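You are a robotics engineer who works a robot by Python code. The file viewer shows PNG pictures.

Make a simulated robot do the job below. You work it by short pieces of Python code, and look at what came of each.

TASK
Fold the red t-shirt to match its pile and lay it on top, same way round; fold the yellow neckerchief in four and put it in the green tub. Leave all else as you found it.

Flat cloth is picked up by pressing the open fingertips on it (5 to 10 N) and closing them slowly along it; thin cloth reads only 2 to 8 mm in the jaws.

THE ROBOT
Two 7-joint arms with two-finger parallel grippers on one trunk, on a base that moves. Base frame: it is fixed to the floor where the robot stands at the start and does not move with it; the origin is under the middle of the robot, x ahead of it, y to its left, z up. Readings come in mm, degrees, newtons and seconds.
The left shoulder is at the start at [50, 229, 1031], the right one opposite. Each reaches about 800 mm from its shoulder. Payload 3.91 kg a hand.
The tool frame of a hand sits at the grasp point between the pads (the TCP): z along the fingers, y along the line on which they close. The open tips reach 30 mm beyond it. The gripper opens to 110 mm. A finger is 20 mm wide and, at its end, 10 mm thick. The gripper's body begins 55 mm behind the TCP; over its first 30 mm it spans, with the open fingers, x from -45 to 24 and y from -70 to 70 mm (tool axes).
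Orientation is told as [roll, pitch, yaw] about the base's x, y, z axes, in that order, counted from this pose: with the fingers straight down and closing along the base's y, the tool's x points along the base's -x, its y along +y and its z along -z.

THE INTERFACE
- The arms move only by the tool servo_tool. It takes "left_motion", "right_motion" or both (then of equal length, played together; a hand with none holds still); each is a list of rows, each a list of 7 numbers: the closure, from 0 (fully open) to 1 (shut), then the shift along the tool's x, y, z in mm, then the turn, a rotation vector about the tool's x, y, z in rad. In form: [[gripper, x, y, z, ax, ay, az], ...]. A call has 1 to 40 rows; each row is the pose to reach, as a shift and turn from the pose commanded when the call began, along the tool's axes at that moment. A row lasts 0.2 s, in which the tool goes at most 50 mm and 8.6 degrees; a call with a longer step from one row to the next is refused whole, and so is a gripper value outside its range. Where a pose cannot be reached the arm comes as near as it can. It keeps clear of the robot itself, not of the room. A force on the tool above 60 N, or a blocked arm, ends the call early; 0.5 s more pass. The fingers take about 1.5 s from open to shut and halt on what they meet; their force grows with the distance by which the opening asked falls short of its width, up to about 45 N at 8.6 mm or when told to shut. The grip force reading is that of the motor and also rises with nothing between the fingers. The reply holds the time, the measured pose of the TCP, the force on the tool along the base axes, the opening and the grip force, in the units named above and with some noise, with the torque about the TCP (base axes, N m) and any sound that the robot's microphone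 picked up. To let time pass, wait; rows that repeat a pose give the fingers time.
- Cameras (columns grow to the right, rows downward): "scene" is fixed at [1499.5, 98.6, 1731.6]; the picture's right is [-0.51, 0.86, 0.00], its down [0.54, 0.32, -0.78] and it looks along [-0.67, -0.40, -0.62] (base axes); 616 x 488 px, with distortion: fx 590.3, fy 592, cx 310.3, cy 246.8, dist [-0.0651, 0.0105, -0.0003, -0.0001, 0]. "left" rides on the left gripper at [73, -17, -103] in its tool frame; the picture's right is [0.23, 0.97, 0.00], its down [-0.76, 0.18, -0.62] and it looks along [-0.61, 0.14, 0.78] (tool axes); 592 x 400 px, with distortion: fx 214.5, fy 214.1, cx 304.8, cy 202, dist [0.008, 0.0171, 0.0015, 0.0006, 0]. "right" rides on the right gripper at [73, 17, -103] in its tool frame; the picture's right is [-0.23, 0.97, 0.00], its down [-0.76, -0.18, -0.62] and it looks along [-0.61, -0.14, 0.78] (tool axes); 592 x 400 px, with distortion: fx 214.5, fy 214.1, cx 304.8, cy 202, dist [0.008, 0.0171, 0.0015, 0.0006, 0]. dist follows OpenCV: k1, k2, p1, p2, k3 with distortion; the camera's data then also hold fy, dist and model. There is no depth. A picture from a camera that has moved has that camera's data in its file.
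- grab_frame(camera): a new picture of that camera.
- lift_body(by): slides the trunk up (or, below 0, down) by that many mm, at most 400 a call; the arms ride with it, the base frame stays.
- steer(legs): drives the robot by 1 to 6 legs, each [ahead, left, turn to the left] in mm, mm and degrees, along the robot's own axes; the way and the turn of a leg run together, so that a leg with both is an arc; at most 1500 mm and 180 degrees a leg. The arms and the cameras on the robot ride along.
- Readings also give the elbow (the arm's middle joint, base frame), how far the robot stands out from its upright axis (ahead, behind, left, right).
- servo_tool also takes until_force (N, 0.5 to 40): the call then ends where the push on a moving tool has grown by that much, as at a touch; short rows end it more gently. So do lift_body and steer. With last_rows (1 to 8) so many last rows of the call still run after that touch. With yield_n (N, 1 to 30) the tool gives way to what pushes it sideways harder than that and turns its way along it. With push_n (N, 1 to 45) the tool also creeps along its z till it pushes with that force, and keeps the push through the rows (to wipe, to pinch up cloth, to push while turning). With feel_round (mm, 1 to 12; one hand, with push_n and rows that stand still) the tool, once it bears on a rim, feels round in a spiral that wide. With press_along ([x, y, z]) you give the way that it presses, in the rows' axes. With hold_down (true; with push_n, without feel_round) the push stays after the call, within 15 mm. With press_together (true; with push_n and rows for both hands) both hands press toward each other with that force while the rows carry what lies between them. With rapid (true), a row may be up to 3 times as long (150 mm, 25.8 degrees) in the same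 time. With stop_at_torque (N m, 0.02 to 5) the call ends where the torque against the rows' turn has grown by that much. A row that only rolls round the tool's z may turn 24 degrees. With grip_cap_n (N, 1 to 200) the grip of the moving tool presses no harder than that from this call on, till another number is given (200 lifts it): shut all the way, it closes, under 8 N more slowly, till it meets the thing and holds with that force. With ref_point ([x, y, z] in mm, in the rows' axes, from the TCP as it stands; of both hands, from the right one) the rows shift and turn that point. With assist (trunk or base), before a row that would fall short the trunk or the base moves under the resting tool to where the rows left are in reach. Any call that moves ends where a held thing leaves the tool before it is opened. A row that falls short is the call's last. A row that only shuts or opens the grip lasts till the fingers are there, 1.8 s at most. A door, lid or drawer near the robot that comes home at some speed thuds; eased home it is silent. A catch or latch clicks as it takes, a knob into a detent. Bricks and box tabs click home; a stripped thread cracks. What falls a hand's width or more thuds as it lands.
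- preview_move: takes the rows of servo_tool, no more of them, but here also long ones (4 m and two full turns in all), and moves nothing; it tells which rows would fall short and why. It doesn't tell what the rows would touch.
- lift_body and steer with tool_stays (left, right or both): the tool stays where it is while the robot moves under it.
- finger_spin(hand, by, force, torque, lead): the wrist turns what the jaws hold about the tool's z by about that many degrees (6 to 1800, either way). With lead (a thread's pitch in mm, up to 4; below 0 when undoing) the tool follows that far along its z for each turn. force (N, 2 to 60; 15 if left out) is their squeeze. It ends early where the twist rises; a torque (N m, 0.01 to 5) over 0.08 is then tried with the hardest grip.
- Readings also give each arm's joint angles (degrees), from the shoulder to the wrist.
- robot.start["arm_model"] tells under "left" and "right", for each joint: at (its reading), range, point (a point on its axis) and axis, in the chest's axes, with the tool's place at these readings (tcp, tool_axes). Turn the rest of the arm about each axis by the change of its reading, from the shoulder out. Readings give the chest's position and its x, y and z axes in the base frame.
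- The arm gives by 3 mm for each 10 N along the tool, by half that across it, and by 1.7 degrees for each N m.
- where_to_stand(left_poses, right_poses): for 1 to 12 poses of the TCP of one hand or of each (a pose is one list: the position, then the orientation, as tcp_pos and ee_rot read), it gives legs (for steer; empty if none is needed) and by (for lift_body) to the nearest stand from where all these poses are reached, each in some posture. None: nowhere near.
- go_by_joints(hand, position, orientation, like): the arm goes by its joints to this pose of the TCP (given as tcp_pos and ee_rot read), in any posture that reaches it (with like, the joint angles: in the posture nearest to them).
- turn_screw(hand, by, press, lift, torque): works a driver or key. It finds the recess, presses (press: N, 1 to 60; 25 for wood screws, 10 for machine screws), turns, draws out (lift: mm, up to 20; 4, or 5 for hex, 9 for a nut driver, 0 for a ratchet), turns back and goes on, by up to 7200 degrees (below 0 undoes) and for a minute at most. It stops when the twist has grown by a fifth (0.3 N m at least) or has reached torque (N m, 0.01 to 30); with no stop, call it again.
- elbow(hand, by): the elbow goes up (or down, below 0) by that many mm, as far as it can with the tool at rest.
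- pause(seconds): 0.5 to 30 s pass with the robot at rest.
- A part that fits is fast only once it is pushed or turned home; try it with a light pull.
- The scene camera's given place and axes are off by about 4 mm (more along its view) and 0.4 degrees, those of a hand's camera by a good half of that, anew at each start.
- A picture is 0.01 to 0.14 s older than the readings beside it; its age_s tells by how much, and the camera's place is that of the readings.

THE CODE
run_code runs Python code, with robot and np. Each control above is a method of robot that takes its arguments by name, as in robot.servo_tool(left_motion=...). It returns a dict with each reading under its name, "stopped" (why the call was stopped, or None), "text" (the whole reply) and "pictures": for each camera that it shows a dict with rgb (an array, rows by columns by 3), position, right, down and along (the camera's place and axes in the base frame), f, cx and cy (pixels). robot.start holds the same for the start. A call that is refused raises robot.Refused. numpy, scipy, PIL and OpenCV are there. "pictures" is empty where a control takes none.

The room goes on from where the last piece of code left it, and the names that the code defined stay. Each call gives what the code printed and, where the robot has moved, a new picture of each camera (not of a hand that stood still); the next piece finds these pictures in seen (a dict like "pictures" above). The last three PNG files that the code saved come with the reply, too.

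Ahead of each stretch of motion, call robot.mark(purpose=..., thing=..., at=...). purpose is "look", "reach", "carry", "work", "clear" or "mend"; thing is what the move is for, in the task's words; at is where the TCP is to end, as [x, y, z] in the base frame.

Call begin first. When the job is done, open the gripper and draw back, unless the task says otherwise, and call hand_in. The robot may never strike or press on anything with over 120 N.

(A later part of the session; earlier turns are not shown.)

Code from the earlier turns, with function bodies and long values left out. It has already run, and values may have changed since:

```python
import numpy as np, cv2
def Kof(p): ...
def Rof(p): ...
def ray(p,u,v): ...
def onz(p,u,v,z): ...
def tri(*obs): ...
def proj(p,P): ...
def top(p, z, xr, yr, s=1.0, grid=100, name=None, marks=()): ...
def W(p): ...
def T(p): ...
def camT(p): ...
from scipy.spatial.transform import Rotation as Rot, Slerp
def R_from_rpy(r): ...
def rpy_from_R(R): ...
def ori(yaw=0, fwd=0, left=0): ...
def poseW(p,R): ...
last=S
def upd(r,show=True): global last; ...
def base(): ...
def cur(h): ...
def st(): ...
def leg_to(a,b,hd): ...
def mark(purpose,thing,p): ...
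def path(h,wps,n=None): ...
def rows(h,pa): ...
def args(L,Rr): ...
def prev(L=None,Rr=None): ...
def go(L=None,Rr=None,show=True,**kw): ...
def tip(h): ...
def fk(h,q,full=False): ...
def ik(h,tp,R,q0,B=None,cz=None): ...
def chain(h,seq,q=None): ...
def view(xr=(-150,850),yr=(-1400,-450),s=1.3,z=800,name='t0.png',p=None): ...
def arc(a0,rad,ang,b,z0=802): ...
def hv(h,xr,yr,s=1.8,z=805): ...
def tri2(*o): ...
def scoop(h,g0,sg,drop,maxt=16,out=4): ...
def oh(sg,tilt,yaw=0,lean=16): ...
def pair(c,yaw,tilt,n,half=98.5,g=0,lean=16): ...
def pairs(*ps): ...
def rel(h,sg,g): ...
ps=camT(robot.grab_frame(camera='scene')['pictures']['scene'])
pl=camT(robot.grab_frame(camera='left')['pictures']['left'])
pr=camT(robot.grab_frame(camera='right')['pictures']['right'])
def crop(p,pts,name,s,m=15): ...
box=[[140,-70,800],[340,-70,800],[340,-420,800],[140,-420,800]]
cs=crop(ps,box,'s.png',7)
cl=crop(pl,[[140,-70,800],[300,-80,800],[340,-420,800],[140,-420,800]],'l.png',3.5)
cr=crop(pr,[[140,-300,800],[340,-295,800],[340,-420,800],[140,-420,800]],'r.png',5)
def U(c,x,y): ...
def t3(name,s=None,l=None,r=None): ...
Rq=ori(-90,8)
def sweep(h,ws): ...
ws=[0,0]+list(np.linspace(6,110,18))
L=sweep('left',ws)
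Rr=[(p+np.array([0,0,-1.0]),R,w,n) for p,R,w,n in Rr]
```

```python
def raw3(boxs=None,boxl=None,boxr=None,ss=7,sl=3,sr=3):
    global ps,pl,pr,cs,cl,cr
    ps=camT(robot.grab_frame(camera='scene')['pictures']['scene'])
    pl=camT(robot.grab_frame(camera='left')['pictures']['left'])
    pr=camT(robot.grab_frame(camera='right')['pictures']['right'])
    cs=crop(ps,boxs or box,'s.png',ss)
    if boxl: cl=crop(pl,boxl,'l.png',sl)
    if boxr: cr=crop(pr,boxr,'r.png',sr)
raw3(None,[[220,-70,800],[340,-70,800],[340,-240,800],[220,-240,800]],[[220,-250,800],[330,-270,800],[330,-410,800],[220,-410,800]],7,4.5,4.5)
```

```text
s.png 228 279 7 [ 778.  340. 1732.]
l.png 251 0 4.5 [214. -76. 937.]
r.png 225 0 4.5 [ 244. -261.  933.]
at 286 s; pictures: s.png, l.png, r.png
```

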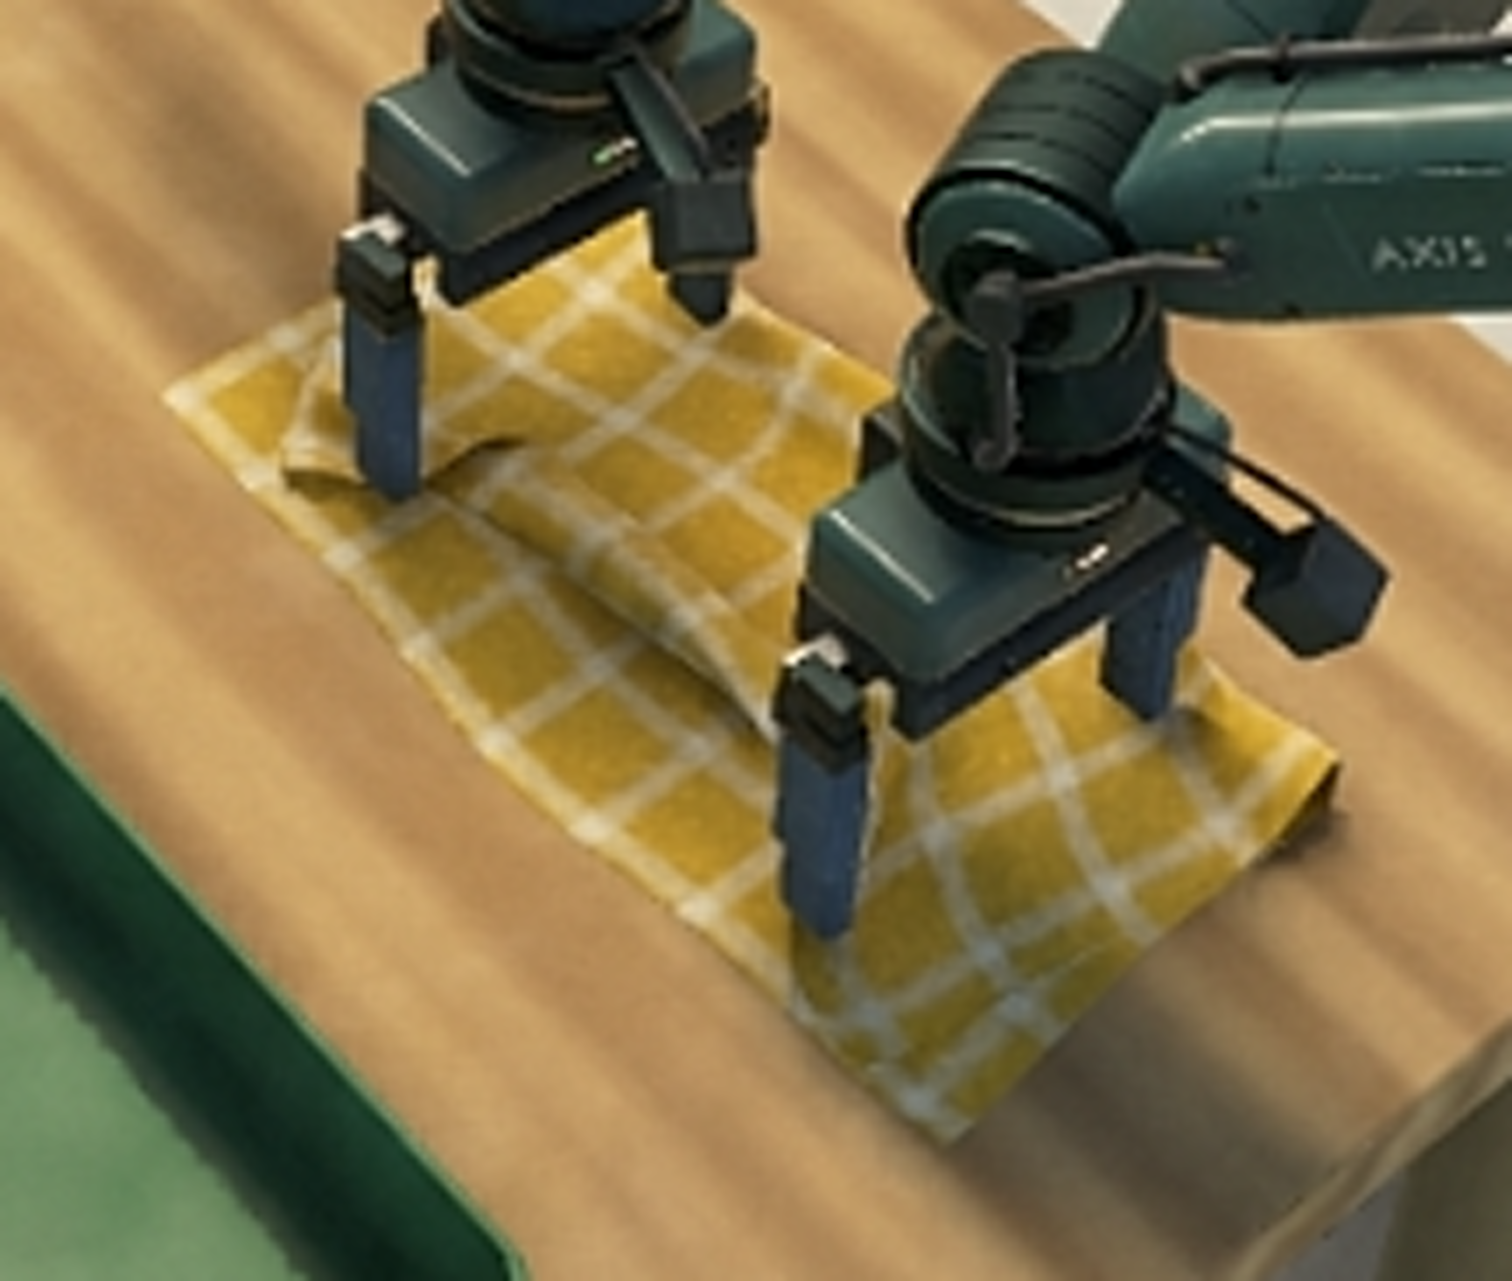

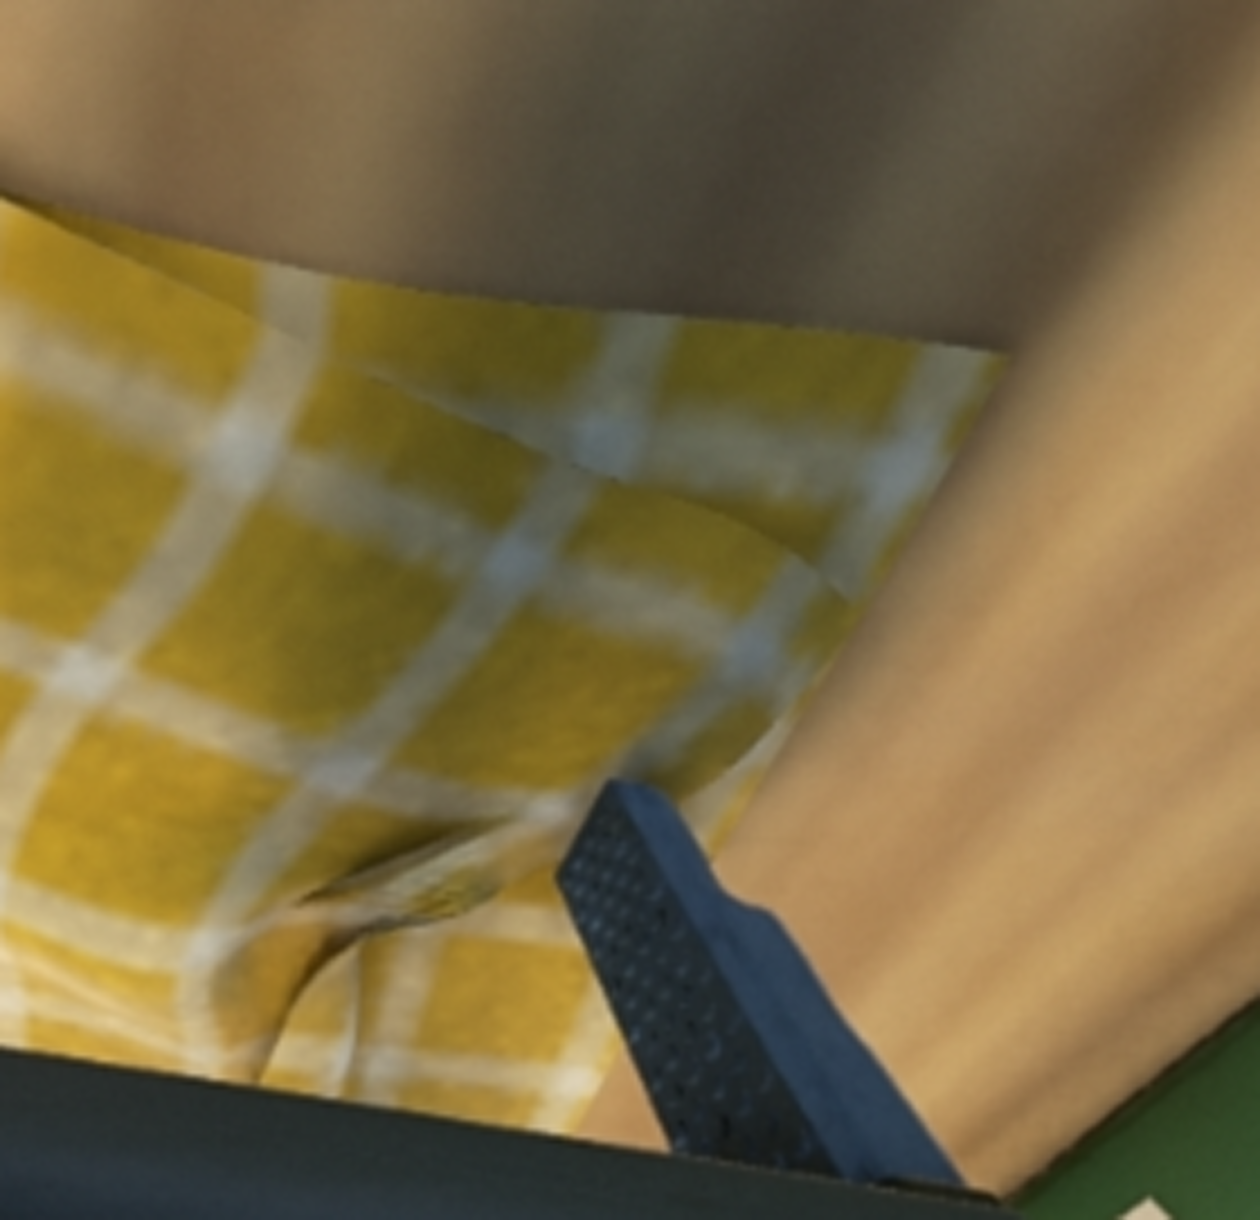

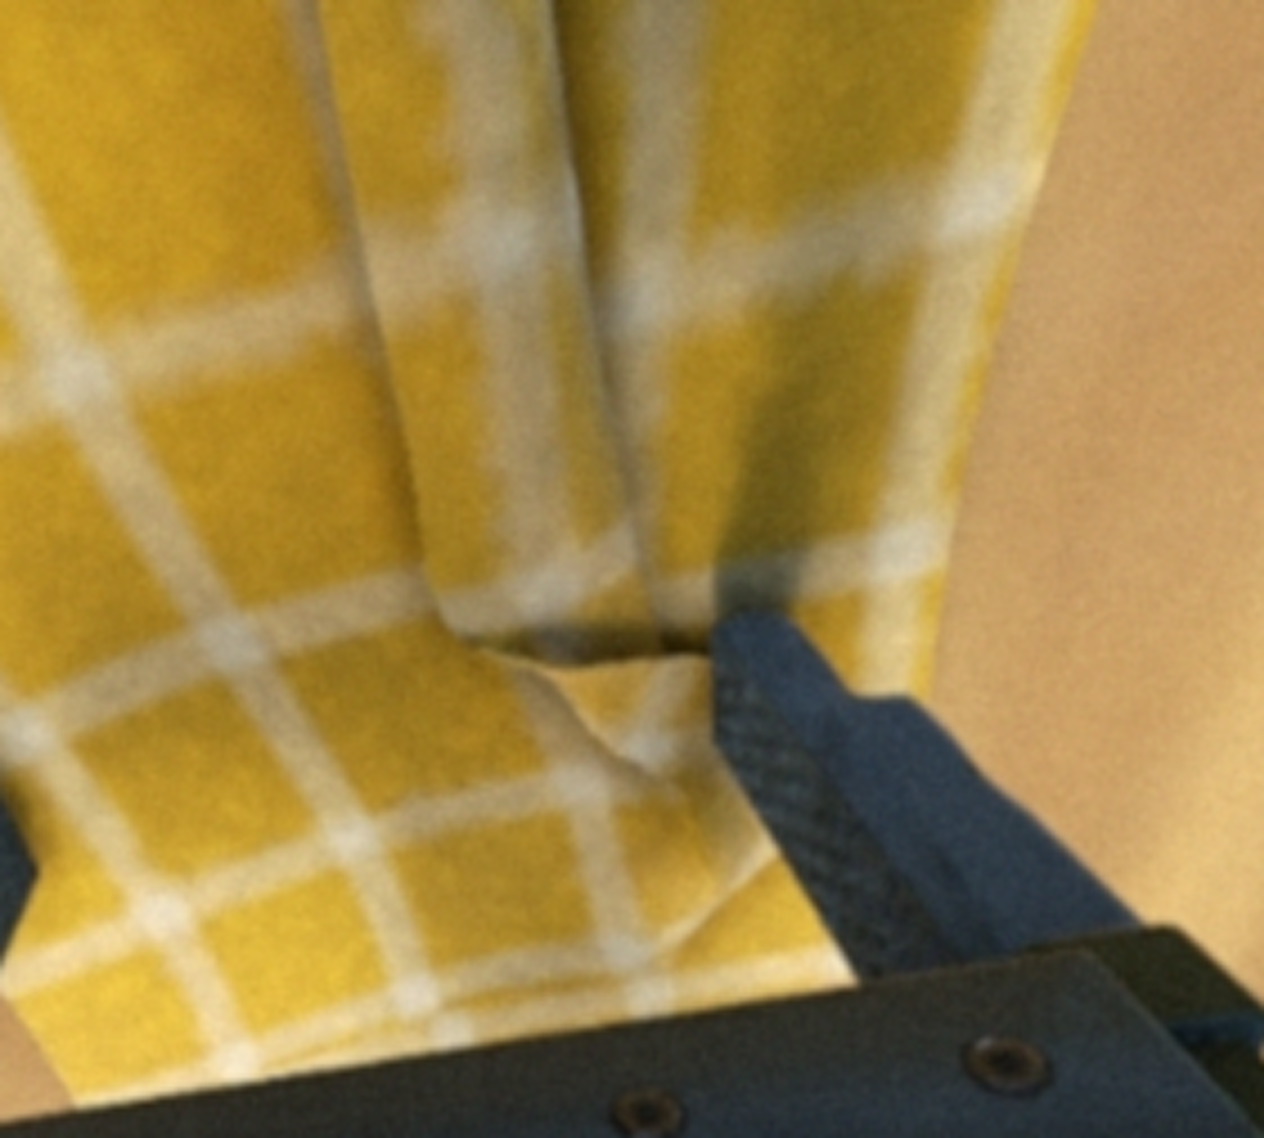

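```python
mark('mend','yellow neckerchief',(236,-137,834))
def pivot(h,dy,tl,n=8):
    p,R=cur(h);t=tip(h)
    y=R[:,1]*np.sign(R[0,1]);c=t-60*y
    Rn=Rot.from_euler('z',dy,degrees=True).as_matrix()@ori(-90,tl)
    yn=Rn[:,1]*np.sign(Rn[0,1])
    return [(c+60*yn,Rn,110,n)]
go(pivot('left',12,1.7),pivot('right',-17,1.7),push_n=4)
cam=view((100,400),(-470,-20),z=805,s=2.4)
pl2=hv('left',(120,360),(-280,-40),s=3.5,z=804)
pr2=hv('right',(120,360),(-460,-220),s=3.5,z=802)
```

```text
t 288.1 stopped: None base [-218.  -295.3   -0.3] chest z 1132.6
  left tcp [ 235.  -136.8  833.3] tip [ 235.8 -136.7  803.3] rpy [  1.5  -0.1 -78. ] F [0.4 0.  2.9] w 110.0 gf 0.1 q [  97.   35. -120.  101.   90.  -63.  -13.] elb [  96.   96. 1156.]
  right tcp [ 226.9 -352.8  831.4] tip [ 227.8 -353.   801.4] rpy [   1.7    0.1 -107. ] F [-0.5 -0.4  3.4] w 110.0 gf 0.1 q [ 102.   14. -127.   95.  -81.   56.    1.] elb [ 131. -586. 1185.]
  > left joints allow a turn about the tool's z of: [160.0, -180.0]
  > right joints allow a turn about the tool's z of: [180.0, -170.0]
  > stops so far: 1
at 288 s; pictures: scene, right, left, t0.png, l.png, r.png
```

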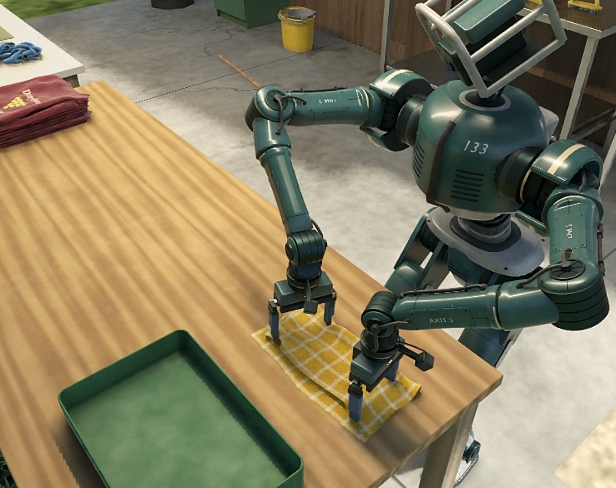

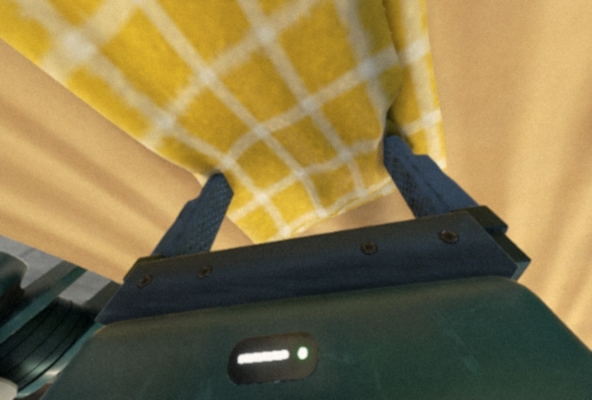

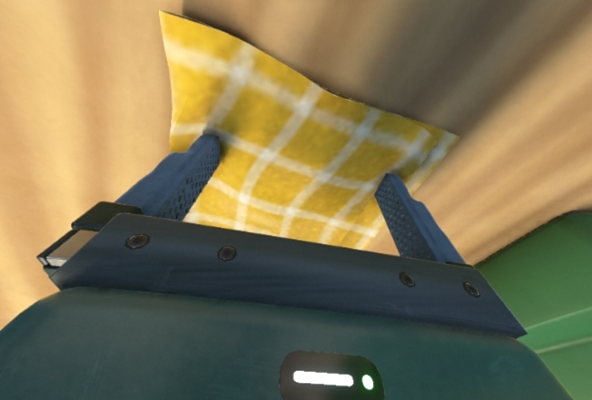

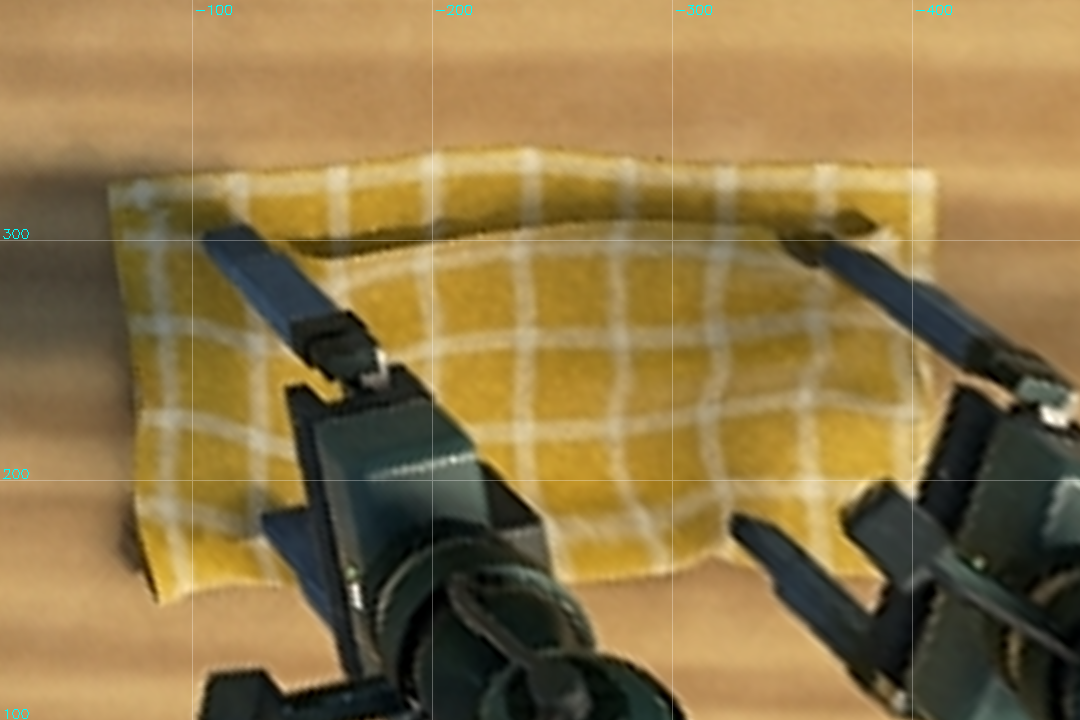

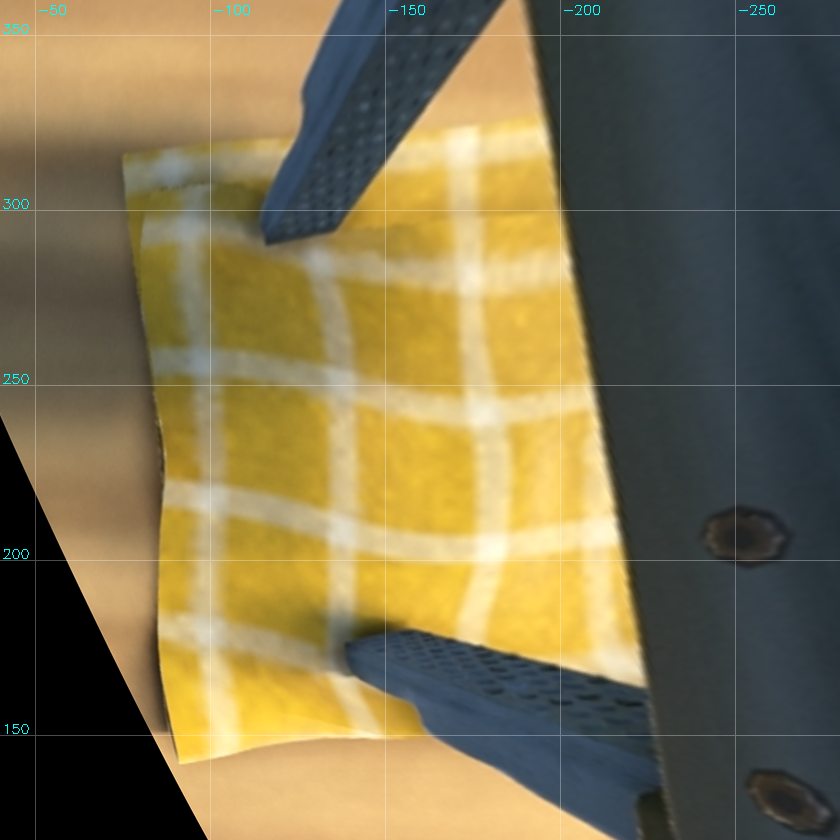

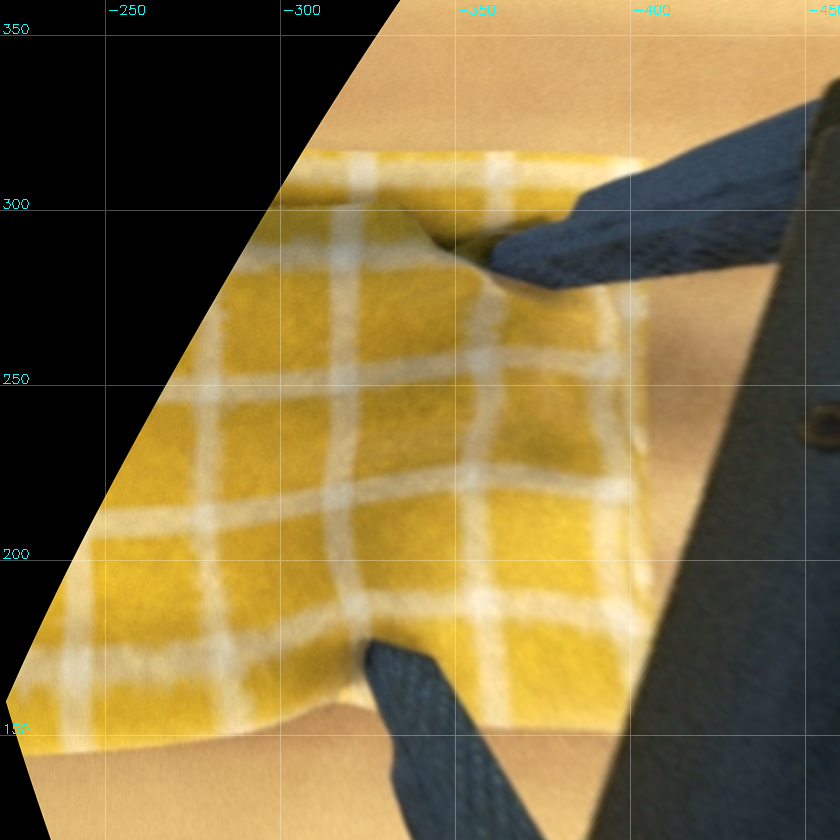

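```python
print([l for l in last['text'].split('\n') if l.startswith(('stands','chest','trunk'))])
for h in('left','right'): print([j['range'] for j in robot.start['arm_model'][h]['joints']] if 'joints' in robot.start['arm_model'][h] else robot.start['arm_model'][h].keys())
P0={'left':(np.array([292,-243,802.]),ori(-180,-10)),'right':(np.array([178,-236,802.]),ori(-180,20))}
C0=(P0['left'][0]+P0['right'][0])/2
def pair(h,C,yaw,tilt):
    Rp=Rot.from_rotvec([0,-np.radians(tilt),0]).as_matrix()@Rot.from_euler('z',yaw,degrees=True).as_matrix()
    return np.array(C,float)+Rp@(P0[h][0]-C0),Rp@P0[h][1]
B1=(-170,-330,0)
for h in('left','right'):
    print(h)
    t=tip(h);y0=-78 if h=='left' else -107
    seq=[(t+[0,0,40],ori(y0,0)),((t+P0[h][0])/2+[0,0,50],ori((y0-180)/2,5)),P0[h]]
    seq+=[pair(h,(235,-240,900),0,0),pair(h,(240,-245,990),10,0),pair(h,(280,-270,1030),50,10),pair(h,(330,-270,1040),90,20)]
    seq+=[(*pair(h,C,90,tl),B1,1080) for C,tl in(((380,-305,1040),20),((530,-305,1040),50),((660,-305,1000),70),((680,-305,960),70),((620,-305,920),58),((560,-305,865),42),((515,-305,815),25))]
    seq=[(s[0].round(),*s[1:]) for s in seq]
    chain(h,seq)
```

```text
['trunk travel left (down, up): [-353.0, 150.0]', 'stands out: [520.0, 300.0, 470.0, 360.0]', 'chest position: [346.1, -162.3, 1132.6]', 'chest axes: [[0.9401, -0.3409, 0.0004], [0.3409, 0.9401, 0.0001], [-0.0004, 0.0001, 1.0]]']
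dict_keys(['at', 'range', 'point', 'axis', 'slides', 'tcp', 'tool_axes'])
dict_keys(['at', 'range', 'point', 'axis', 'slides', 'tcp', 'tool_axes'])
left
left [ 236. -137.  843.] err 0.0 [  99.   37. -114.  101.   93.  -70.  -16.] elb [  91.  104. 1163.]
left [ 264. -190.  853.] err 0.0 [  97.   29. -110.   96.   90.  -71.  -61.] elb [ 114.   64. 1160.]
left [ 292. -243.  802.] err 0.0 [  84.   11. -103.   62.   99.  -81. -130.] elb [ 139.  -27. 1097.]
left [ 292. -244.  900.] err 0.0 [  94.   13. -100.   67.  105.  -89. -127.] elb [ 139.  -17. 1149.]
left [ 297. -239.  990.] err 0.0 [ 103.   14.  -99.   65.  113.  -95. -119.] elb [ 132.  -13. 1199.]
left [ 319. -229. 1037.] err 0.0 [110.  21. -99.  75. 110. -85. -78.] elb [ 112.   27. 1231.]
left [ 333. -213. 1041.] err 0.0 [ 112.   31. -100.   91.   97.  -72.  -31.] elb [  92.   73. 1234.]
left [ 383. -248. 1041.] err 0.0 [116.  28. -97.  86. 101. -78. -34.] elb [ 135.   29. 1200.]
left [ 532. -248. 1043.] err 0.0 [ 109.   23. -101.   74.   72.  -52.  -34.] elb [ 158.    4. 1170.]
left [ 661. -248. 1003.] err 0.0 [  94.    7. -103.   37.   54.  -24.  -34.] elb [ 190.  -81. 1096.]
left [ 681. -248.  963.] err 0.4 [ 86.  -6. -88.   9.  73. -16. -72.] elb [ 185. -153. 1058.]
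left [ 622. -248.  923.] err 0.0 [ 86.  13. -91.  48.  52. -36. -40.] elb [ 186.  -52. 1058.]
left [ 563. -248.  867.] err 0.0 [ 84.  17. -90.  57.  63. -49. -44.] elb [ 181.  -30. 1050.]
left [ 518. -248.  816.] err 0.0 [ 81.  15. -87.  53.  75. -60. -52.] elb [ 182.  -41. 1036.]
right
right [ 228. -353.  841.] err 0.0 [ 103.   18. -119.   95.  -79.   64.   -2.] elb [ 126. -604. 1189.]
right [ 203. -295.  852.] err 0.0 [ 104.   10. -117.   99.  -84.   63.   48.] elb [ 132. -561. 1200.]
right [ 178. -236.  802.] err 0.0 [  92.   -0. -115.  101. -114.   70.  110.] elb [ 141. -506. 1137.]
right [ 178. -236.  900.] err 0.0 [ 102.    3. -105.  106. -102.   78.  105.] elb [ 136. -523. 1191.]
right [ 183. -251.  990.] err 0.0 [110.  10. -96. 109. -92.  80.  89.] elb [ 122. -562. 1235.]
right [ 241. -311. 1023.] err 0.0 [108.  30. -94. 112. -94.  70.  34.] elb [  96. -662. 1220.]
right [ 327. -327. 1039.] err 0.0 [103.  29. -90.  91. -86.  69. -30.] elb [ 105. -657. 1196.]
right [ 377. -362. 1039.] err 0.0 [108.  27. -87.  86. -82.  75. -32.] elb [ 151. -684. 1167.]
right [ 528. -362. 1037.] err 0.0 [ 104.   22.  -96.   73. -105.   47.  -38.] elb [ 167. -656. 1148.]
right [ 659. -362.  997.] err 0.0 [  90.    3.  -94.   29. -104.   17.  -65.] elb [ 191. -554. 1078.]
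right [ 679. -362.  957.] err 10.3 [  84.   -8.  -79.    8.  -81.   15. -105.] elb [ 183. -498. 1053.]
right [ 618. -362.  917.] err 0.0 [  87.    9.  -95.   44. -111.   26.  -51.] elb [ 189. -590. 1060.]
right [ 557. -362.  863.] err 0.0 [  86.   15.  -95.   55. -104.   38.  -49.] elb [ 184. -617. 1056.]
right [ 512. -362.  814.] err 0.0 [ 83.  13. -92.  52. -93.  51. -56.] elb [ 184. -609. 1040.]
at 288 s; pictures: none, as the robot has not moved
```

```python
tl,tr=tip('left'),tip('right')
L=[(tl+[0,0,12],cur('left')[1],110,2),(tl+[4,0,45],ori(-84,0),105,2),((288,-165,865),ori(-160,-10),70,10),((292,-243,845),P0['left'][1],60,4)]
Rr=[(tr+[4,-1,12],cur('right')[1],110,2),(tr+[4,0,45],ori(-110,3),105,2),((182,-325,865),ori(-165,20),70,10),((178,-236,845),P0['right'][1],60,4)]
a_=args(L,Rr);tx=robot.preview_move(**a_)['text'];print(tx)
if tx.startswith('every'):
    mark('reach','yellow neckerchief',(297,-243,832))
    go(L,Rr)
    cam=view((100,400),(-470,-20),z=805,s=2.4)
    pl2=hv('left',(100,380),(-450,-40),s=2.6,z=804)
    pr2=hv('right',(100,380),(-450,-40),s=2.6,z=802)
```

```text
every row is in reach
t 292.2 stopped: None base [-218.  -295.3   -0.3] chest z 1132.6
  left tcp [ 297.1 -243.7  872.5] tip [ 292.1 -243.7  842.9] rpy [  -0.1   -9.5 -179.9] F [-0.4 -0.1 -0.1] w 60.1 gf 0.0 q [  91.   12. -107.   66.  106.  -81. -128.] elb [ 140.  -22. 1133.]
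  right tcp [ 167.7 -235.8  870.9] tip [ 178.1 -235.8  842.8] rpy [ -0.2  20.3 179.8] F [-0.   0.1  0.2] w 59.8 gf 0.1 q [ 108.   -4. -121.  105. -101.   61.  113.] elb [ 127. -483. 1218.]
  > left joints allow a turn about the tool's z of: [40.0, -310.0]
  > right joints allow a turn about the tool's z of: [60.0, -280.0]
  > stops so far: 1
at 292 s; pictures: scene, right, left, t0.png, l.png, r.png
```

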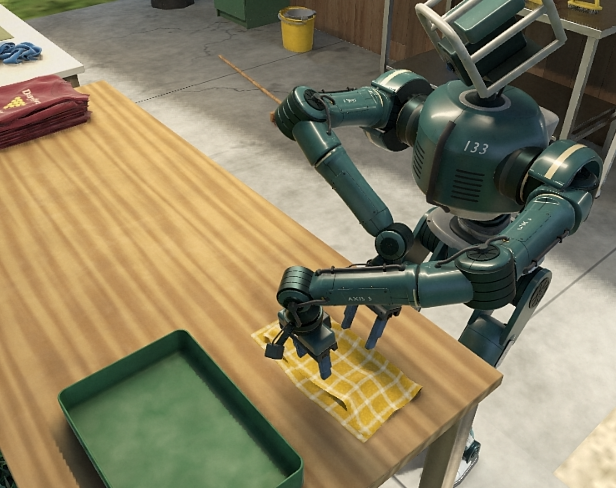

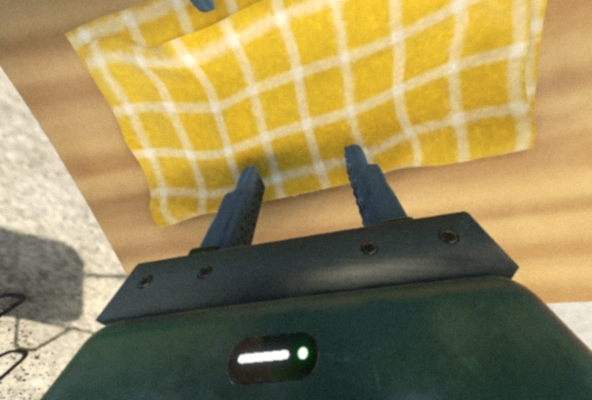

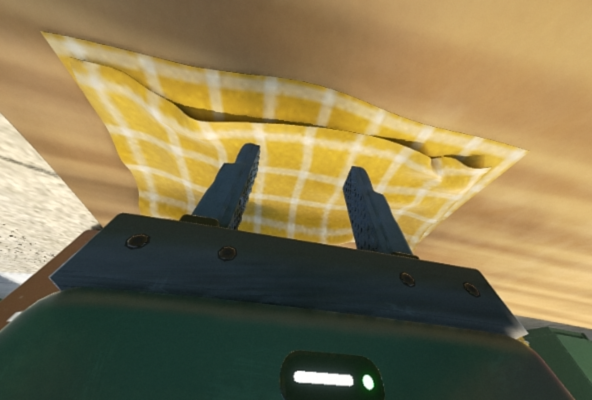

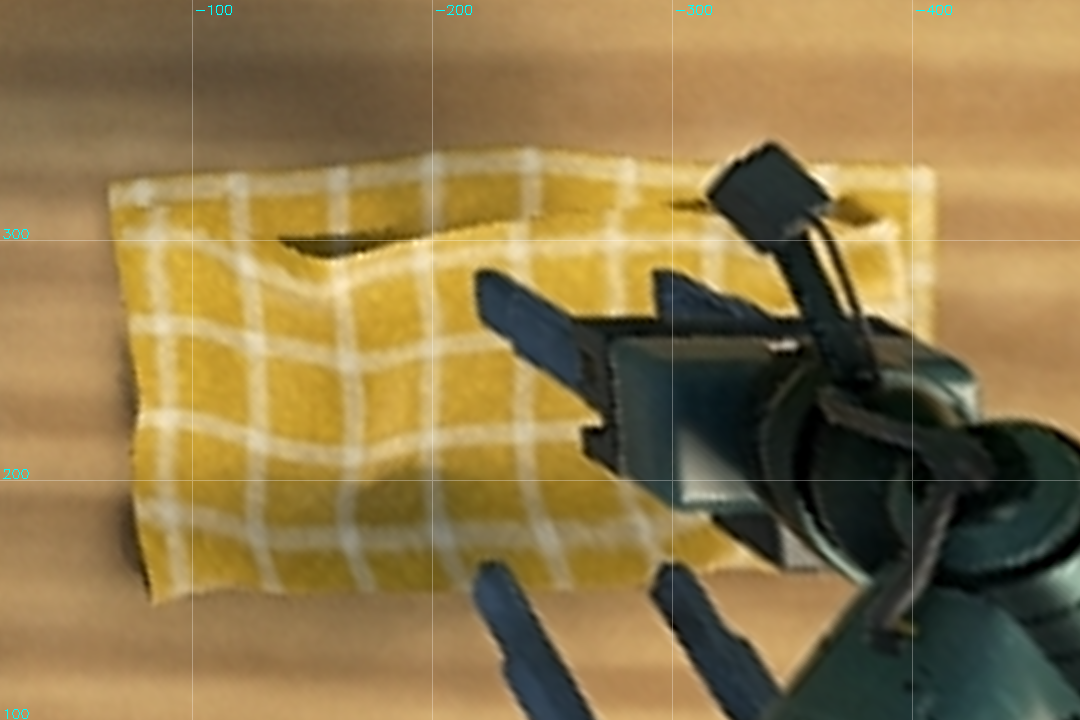

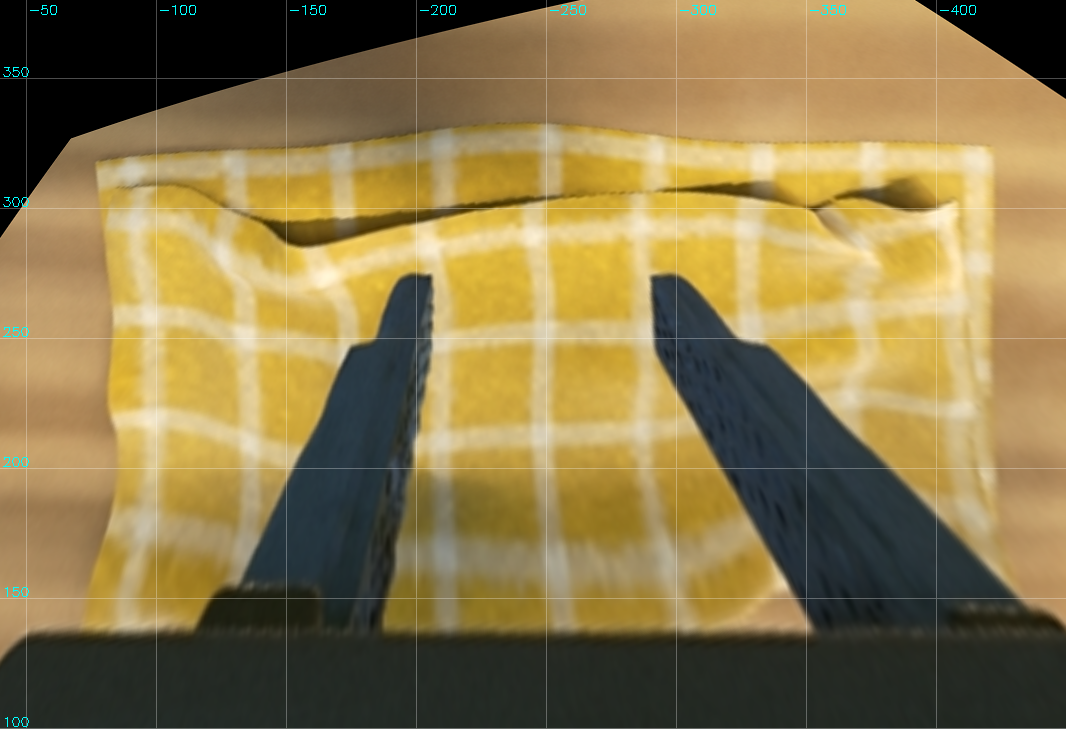

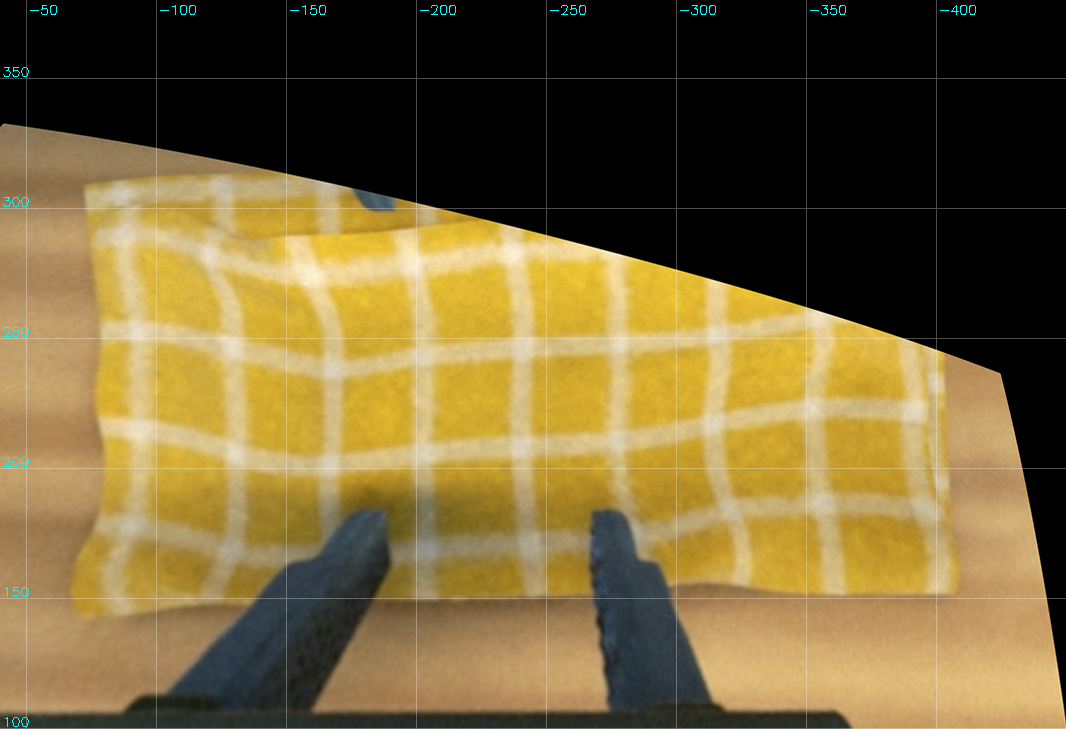

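```python
RL,RR=P0['left'][1],P0['right'][1]
go([((290,-246,818),RL,60,2)],[((178,-238,818),RR,60,2)],show=False)
go([((290,-246,801.5),RL,60,4)],[((178,-238,801.5),RR,60,4)],until_force=4)
mark('work','yellow neckerchief',(295,-246,832))
tl,tr=tip('left'),tip('right')
go([(tl,RL,60,3),(tl,RL,0,12),(tl,RL,0,2)],[(tr,RR,60,3),(tr,RR,0,12),(tr,RR,0,2)],push_n=7)
cam=view((100,400),(-470,-20),z=805,s=2.4)
```

```text
t 295.0 stopped: stopped in row 4 (left hand): the force on the tool changed by as much as was asked; the commanded pose now lies on the row's line, as far along as the tool got base [-218.  -295.3   -0.3] chest z 1132.5
  left tcp [ 295.9 -246.9  833.1] tip [ 290.7 -247.   803.6] rpy [  0.2 -10.  179.8] F [-0.3 -0.   0.8] w 60.1 gf 0.1 q [  86.   10. -107.   63.  103.  -79. -129.] elb [ 139.  -31. 1108.]
  right tcp [ 167.5 -238.6  830.3] tip [ 177.9 -238.3  802.2] rpy [  -0.3   20.3 -179.7] F [0.3 0.2 1.7] w 59.8 gf 0.0 q [ 103.   -6. -125.  103. -107.   58.  115.] elb [ 132. -477. 1191.]
  > left joints allow a turn about the tool's z of: [40.0, -310.0]
  > right joints allow a turn about the tool's z of: [100.0, -290.0]
  > stops so far: 1
  > stopped in row 4 (left hand): the force on the tool changed by as much as was asked; the commanded pose now lies on the row's line, as far along as the tool got
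t 309.4 stopped: None base [-218.  -295.3   -0.3] chest z 1132.6
  left tcp [ 294.2 -247.4  832.7] tip [ 289.  -247.4  803.1] rpy [  -0.1   -9.9 -180. ] F [-0.9 -0.3  5.6] w 2.5 gf 45.0 q [  86.   10. -107.   64.  103.  -79. -129.] elb [ 139.  -30. 1107.]
  right tcp [ 168.5 -237.1  829.9] tip [ 178.8 -237.1  801.7] rpy [   0.    20.1 -180. ] F [0.2 1.1 8.4] w 2.5 gf 45.0 q [ 102.   -6. -124.  102. -106.   59.  114.] elb [ 133. -477. 1187.]
  > left joints allow a turn about the tool's z of: [40.0, -310.0]
  > right joints allow a turn about the tool's z of: [100.0, -290.0]
  > stops so far: 1
at 309 s; pictures: scene, right, left, t0.png
```

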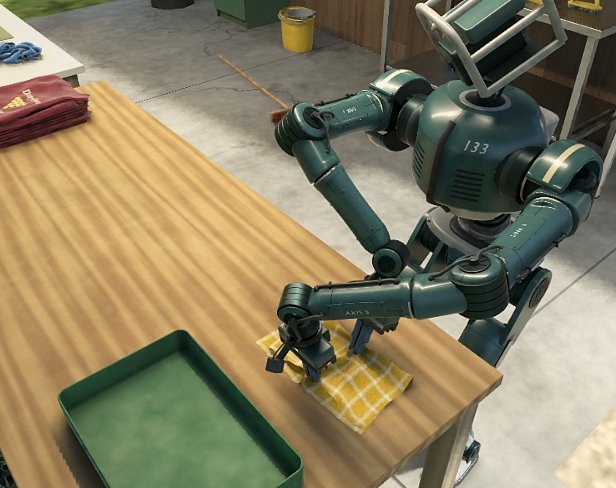

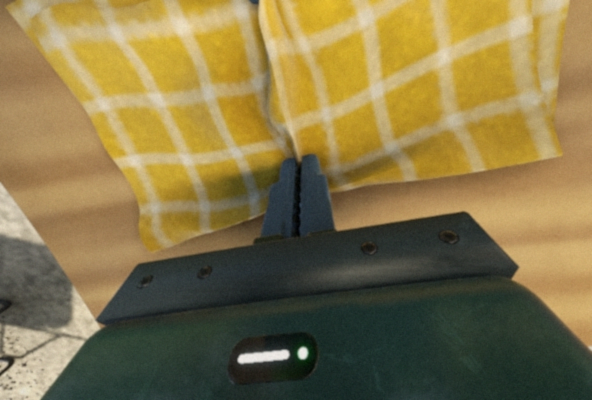

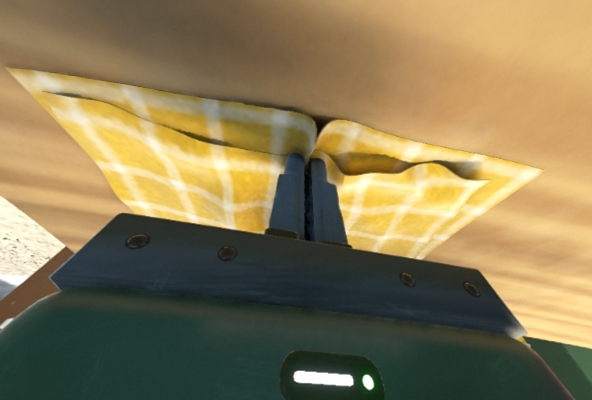

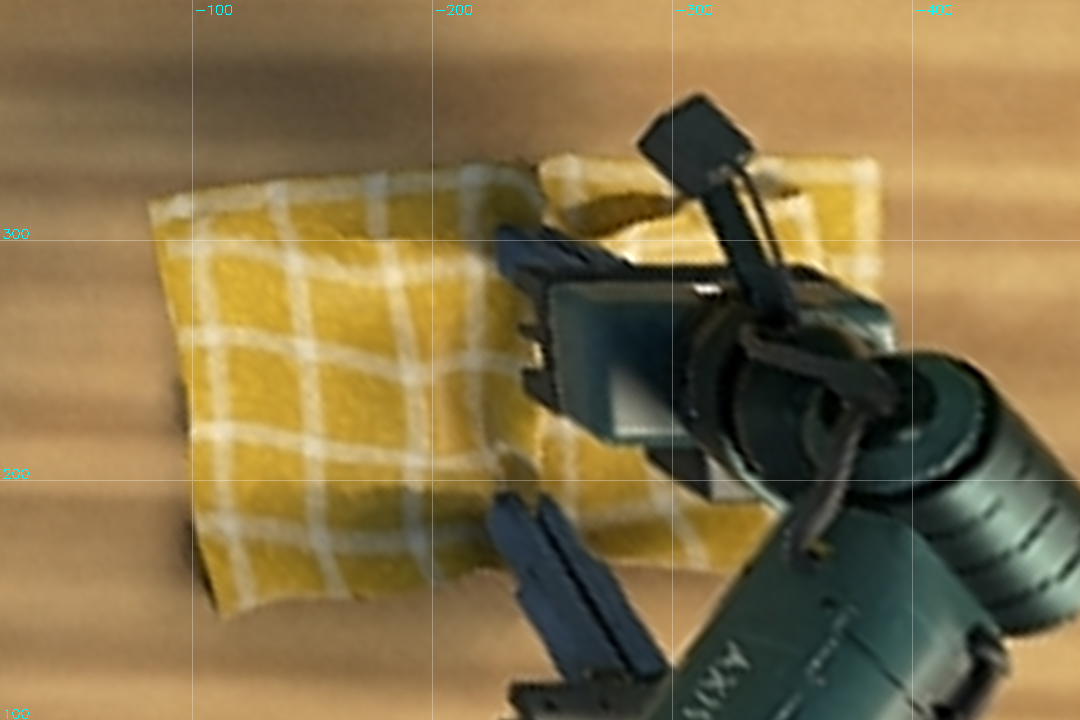

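```python
P0={h:(tip(h),cur(h)[1]) for h in('left','right')}
C0=(P0['left'][0]+P0['right'][0])/2;print(C0)
def pw(wps,w=0):
    return [[(*pair(h,C,y,t),w,n) for C,y,t,n in wps] for h in('left','right')]
L,Rr=pw([((234,-242,850),0,0,4),((234,-242,950),0,0,7),((238,-245,1000),8,0,4)])
tx=robot.preview_move(**args(L,Rr))['text'];print(tx)
if tx.startswith('every'):
    mark('work','yellow neckerchief',(298,-240,1030))
    go(L,Rr)
    raw3([[100,-100,800],[380,-100,800],[380,-380,800],[100,-380,1050]],ss=4.5)
```

```text
[ 233.9 -242.2  802.4]
every row is in reach
t 312.8 stopped: None base [-218.  -295.3   -0.3] chest z 1133.3
  left tcp [ 299.  -241.  1027.2] tip [ 293.9 -241.7  997.6] rpy [  -0.1   -9.9 -172. ] F [-1.3 -0.3 -0.6] w 2.5 gf 44.5 q [ 104.   14.  -99.   66.  113.  -96. -120.] elb [ 130.  -14. 1205.]
  right tcp [ 174.9 -249.6 1024.4] tip [ 184.9 -248.2  996.2] rpy [   0.    19.7 -172.2] F [1.  0.1 0.1] w 2.5 gf 44.8 q [ 121.    8. -106.  108.  -84.   71.   90.] elb [ 100. -547. 1287.]
  > left joints allow a turn about the tool's z of: [50.0, -310.0]
  > right joints allow a turn about the tool's z of: [80.0, -260.0]
  > stops so far: 1
s.png 223 190 4.5 [ 778.  340. 1732.]
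at 314 s; pictures: scene, right, left, s.png
```

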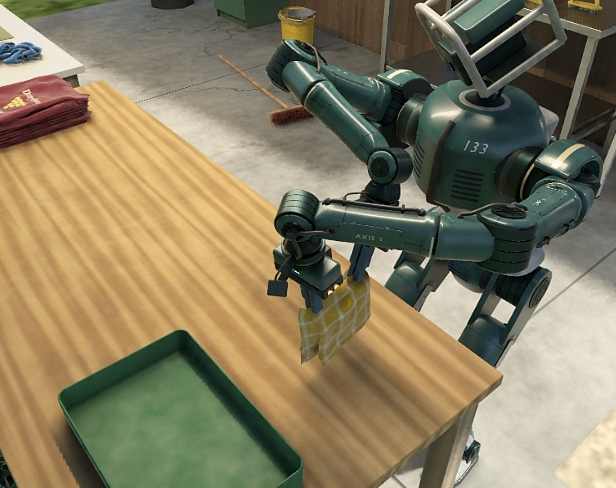

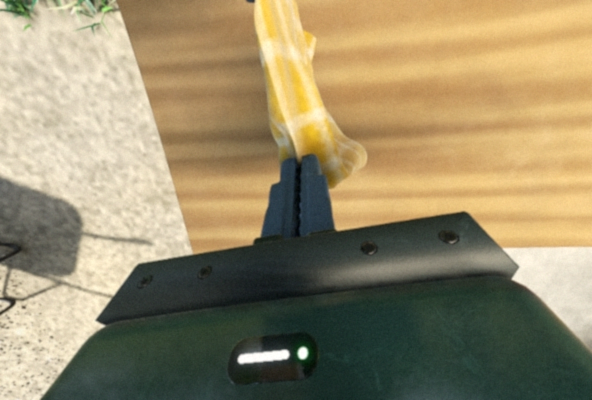

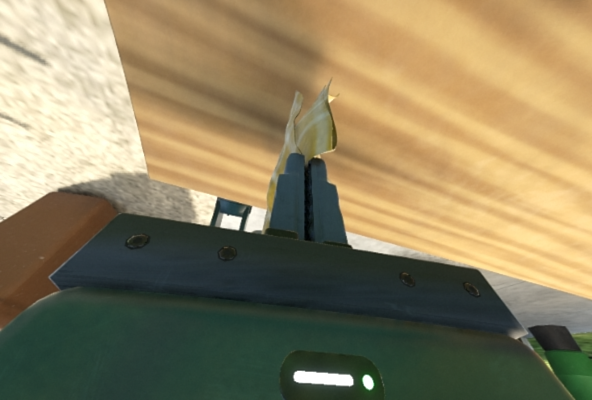

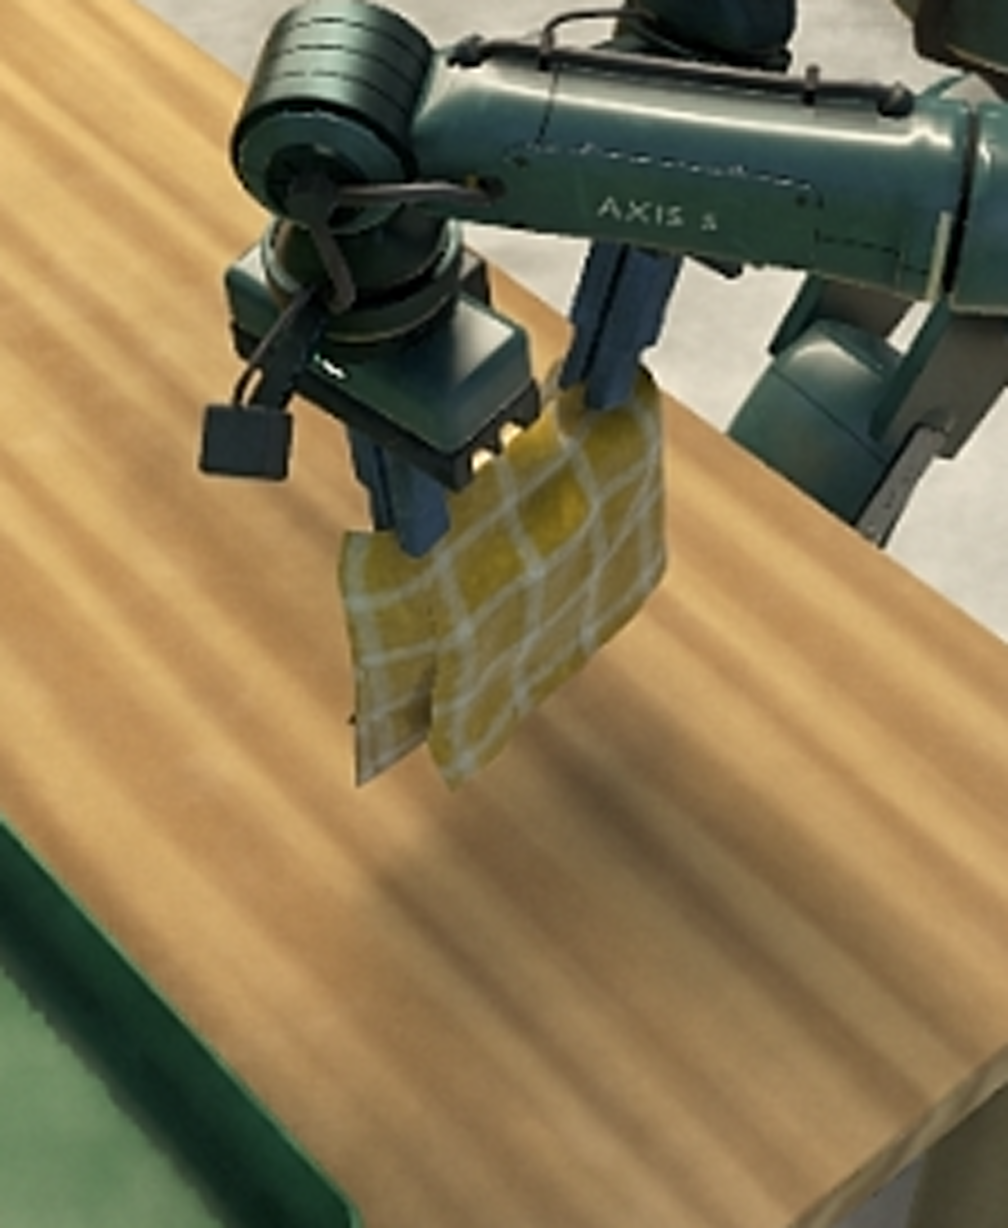

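```python
o,d=ray(ps,*U(cs,358,785));print('inner corner',o+d*(-238-o[1])/d[1])
o,d=ray(ps,*U(cs,345,533));print('ridge end',o+d*(-233-o[1])/d[1])
wp=[]
for s in np.linspace(0,1,14)[1:]:
    e=s*s*(3-2*s)*.5+.5*s
    wp.append(((238+92*e,-245-20*e,1000+40*e),8+82*e,20*e,1))
L,Rr=pw(wp)
prev_=robot.preview_move(**args(L,Rr))['text'];print(prev_)
for h in('left','right'):
    chain(h,[pair(h,(330,-265,1040),90,20)]+[(*pair(h,C,90,tl),(-165,-335,0)) for C,tl in(((530,-305,1040),50),((660,-305,1000),70),((668,-305,955),70),((620,-305,940),62),((580,-305,915),52),((545,-305,870),38),((515,-305,812),24))])
```

```text
inner corner [ 324.3 -238.   861.7]
ridge end [ 332.9 -233.  1018.9]
every row is in reach
left [ 334.6 -209.9 1042.4] err 0.0 [110.  31. -97.  91.  95. -74. -31.] elb [  94.   75. 1225.]
left [ 532.8 -249.9 1044.4] err 0.0 [ 103.   25. -101.   78.   64.  -51.  -28.] elb [ 167.   10. 1193.]
left [ 661.1 -249.9 1005.1] err 0.0 [  88.    9. -100.   39.   40.  -23.  -25.] elb [ 194.  -79. 1119.]
left [ 669.1 -249.9  960.1] err 0.0 [ 83.   4. -99.  28.  39. -16. -27.] elb [ 193. -106. 1090.]
left [ 621.8 -249.9  944.9] err 0.0 [ 85.  15. -98.  52.  40. -30. -24.] elb [ 188.  -47. 1102.]
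left [ 582.6 -249.9  919.5] err 0.0 [ 85.  18. -98.  61.  51. -38. -30.] elb [ 184.  -27. 1106.]
left [ 548.6 -249.9  873.7] err 0.0 [ 83.  18. -94.  59.  66. -47. -42.] elb [ 184.  -31. 1094.]
left [ 519.4 -249.9  814.7] err 0.0 [ 78.  13. -91.  49.  77. -55. -53.] elb [ 185.  -55. 1069.]
right [ 325.4 -320.1 1037.6] err 0.0 [108.  28. -97.  91. -82.  64. -30.] elb [ 101. -652. 1219.]
right [ 527.2 -360.1 1035.6] err 0.0 [ 101.   22. -101.   76. -112.   41.  -30.] elb [ 175. -662. 1186.]
right [ 658.9 -360.1  994.9] err 0.0 [  87.    2. -103.   29. -110.   11.  -52.] elb [ 195. -553. 1110.]
right [ 666.9 -360.1  949.9] err 3.5 [  78.   -8.  -78.    8.  -77.   10. -112.] elb [ 184. -500. 1076.]
right [ 618.2 -360.1  935.1] err 0.0 [  75.    9.  -78.   46. -135.   26.  -49.] elb [ 185. -594. 1056.]
right [ 577.4 -360.1  910.5] err 0.0 [  75.   14.  -80.   57. -129.   36.  -46.] elb [ 181. -620. 1058.]
right [ 541.4 -360.1  866.3] err 0.0 [  74.   14.  -80.   56. -116.   45.  -51.] elb [ 180. -619. 1053.]
right [ 510.6 -360.1  809.3] err 0.0 [  71.   10.  -78.   47. -106.   53.  -59.] elb [ 179. -597. 1038.]
at 314 s; pictures: scene
```

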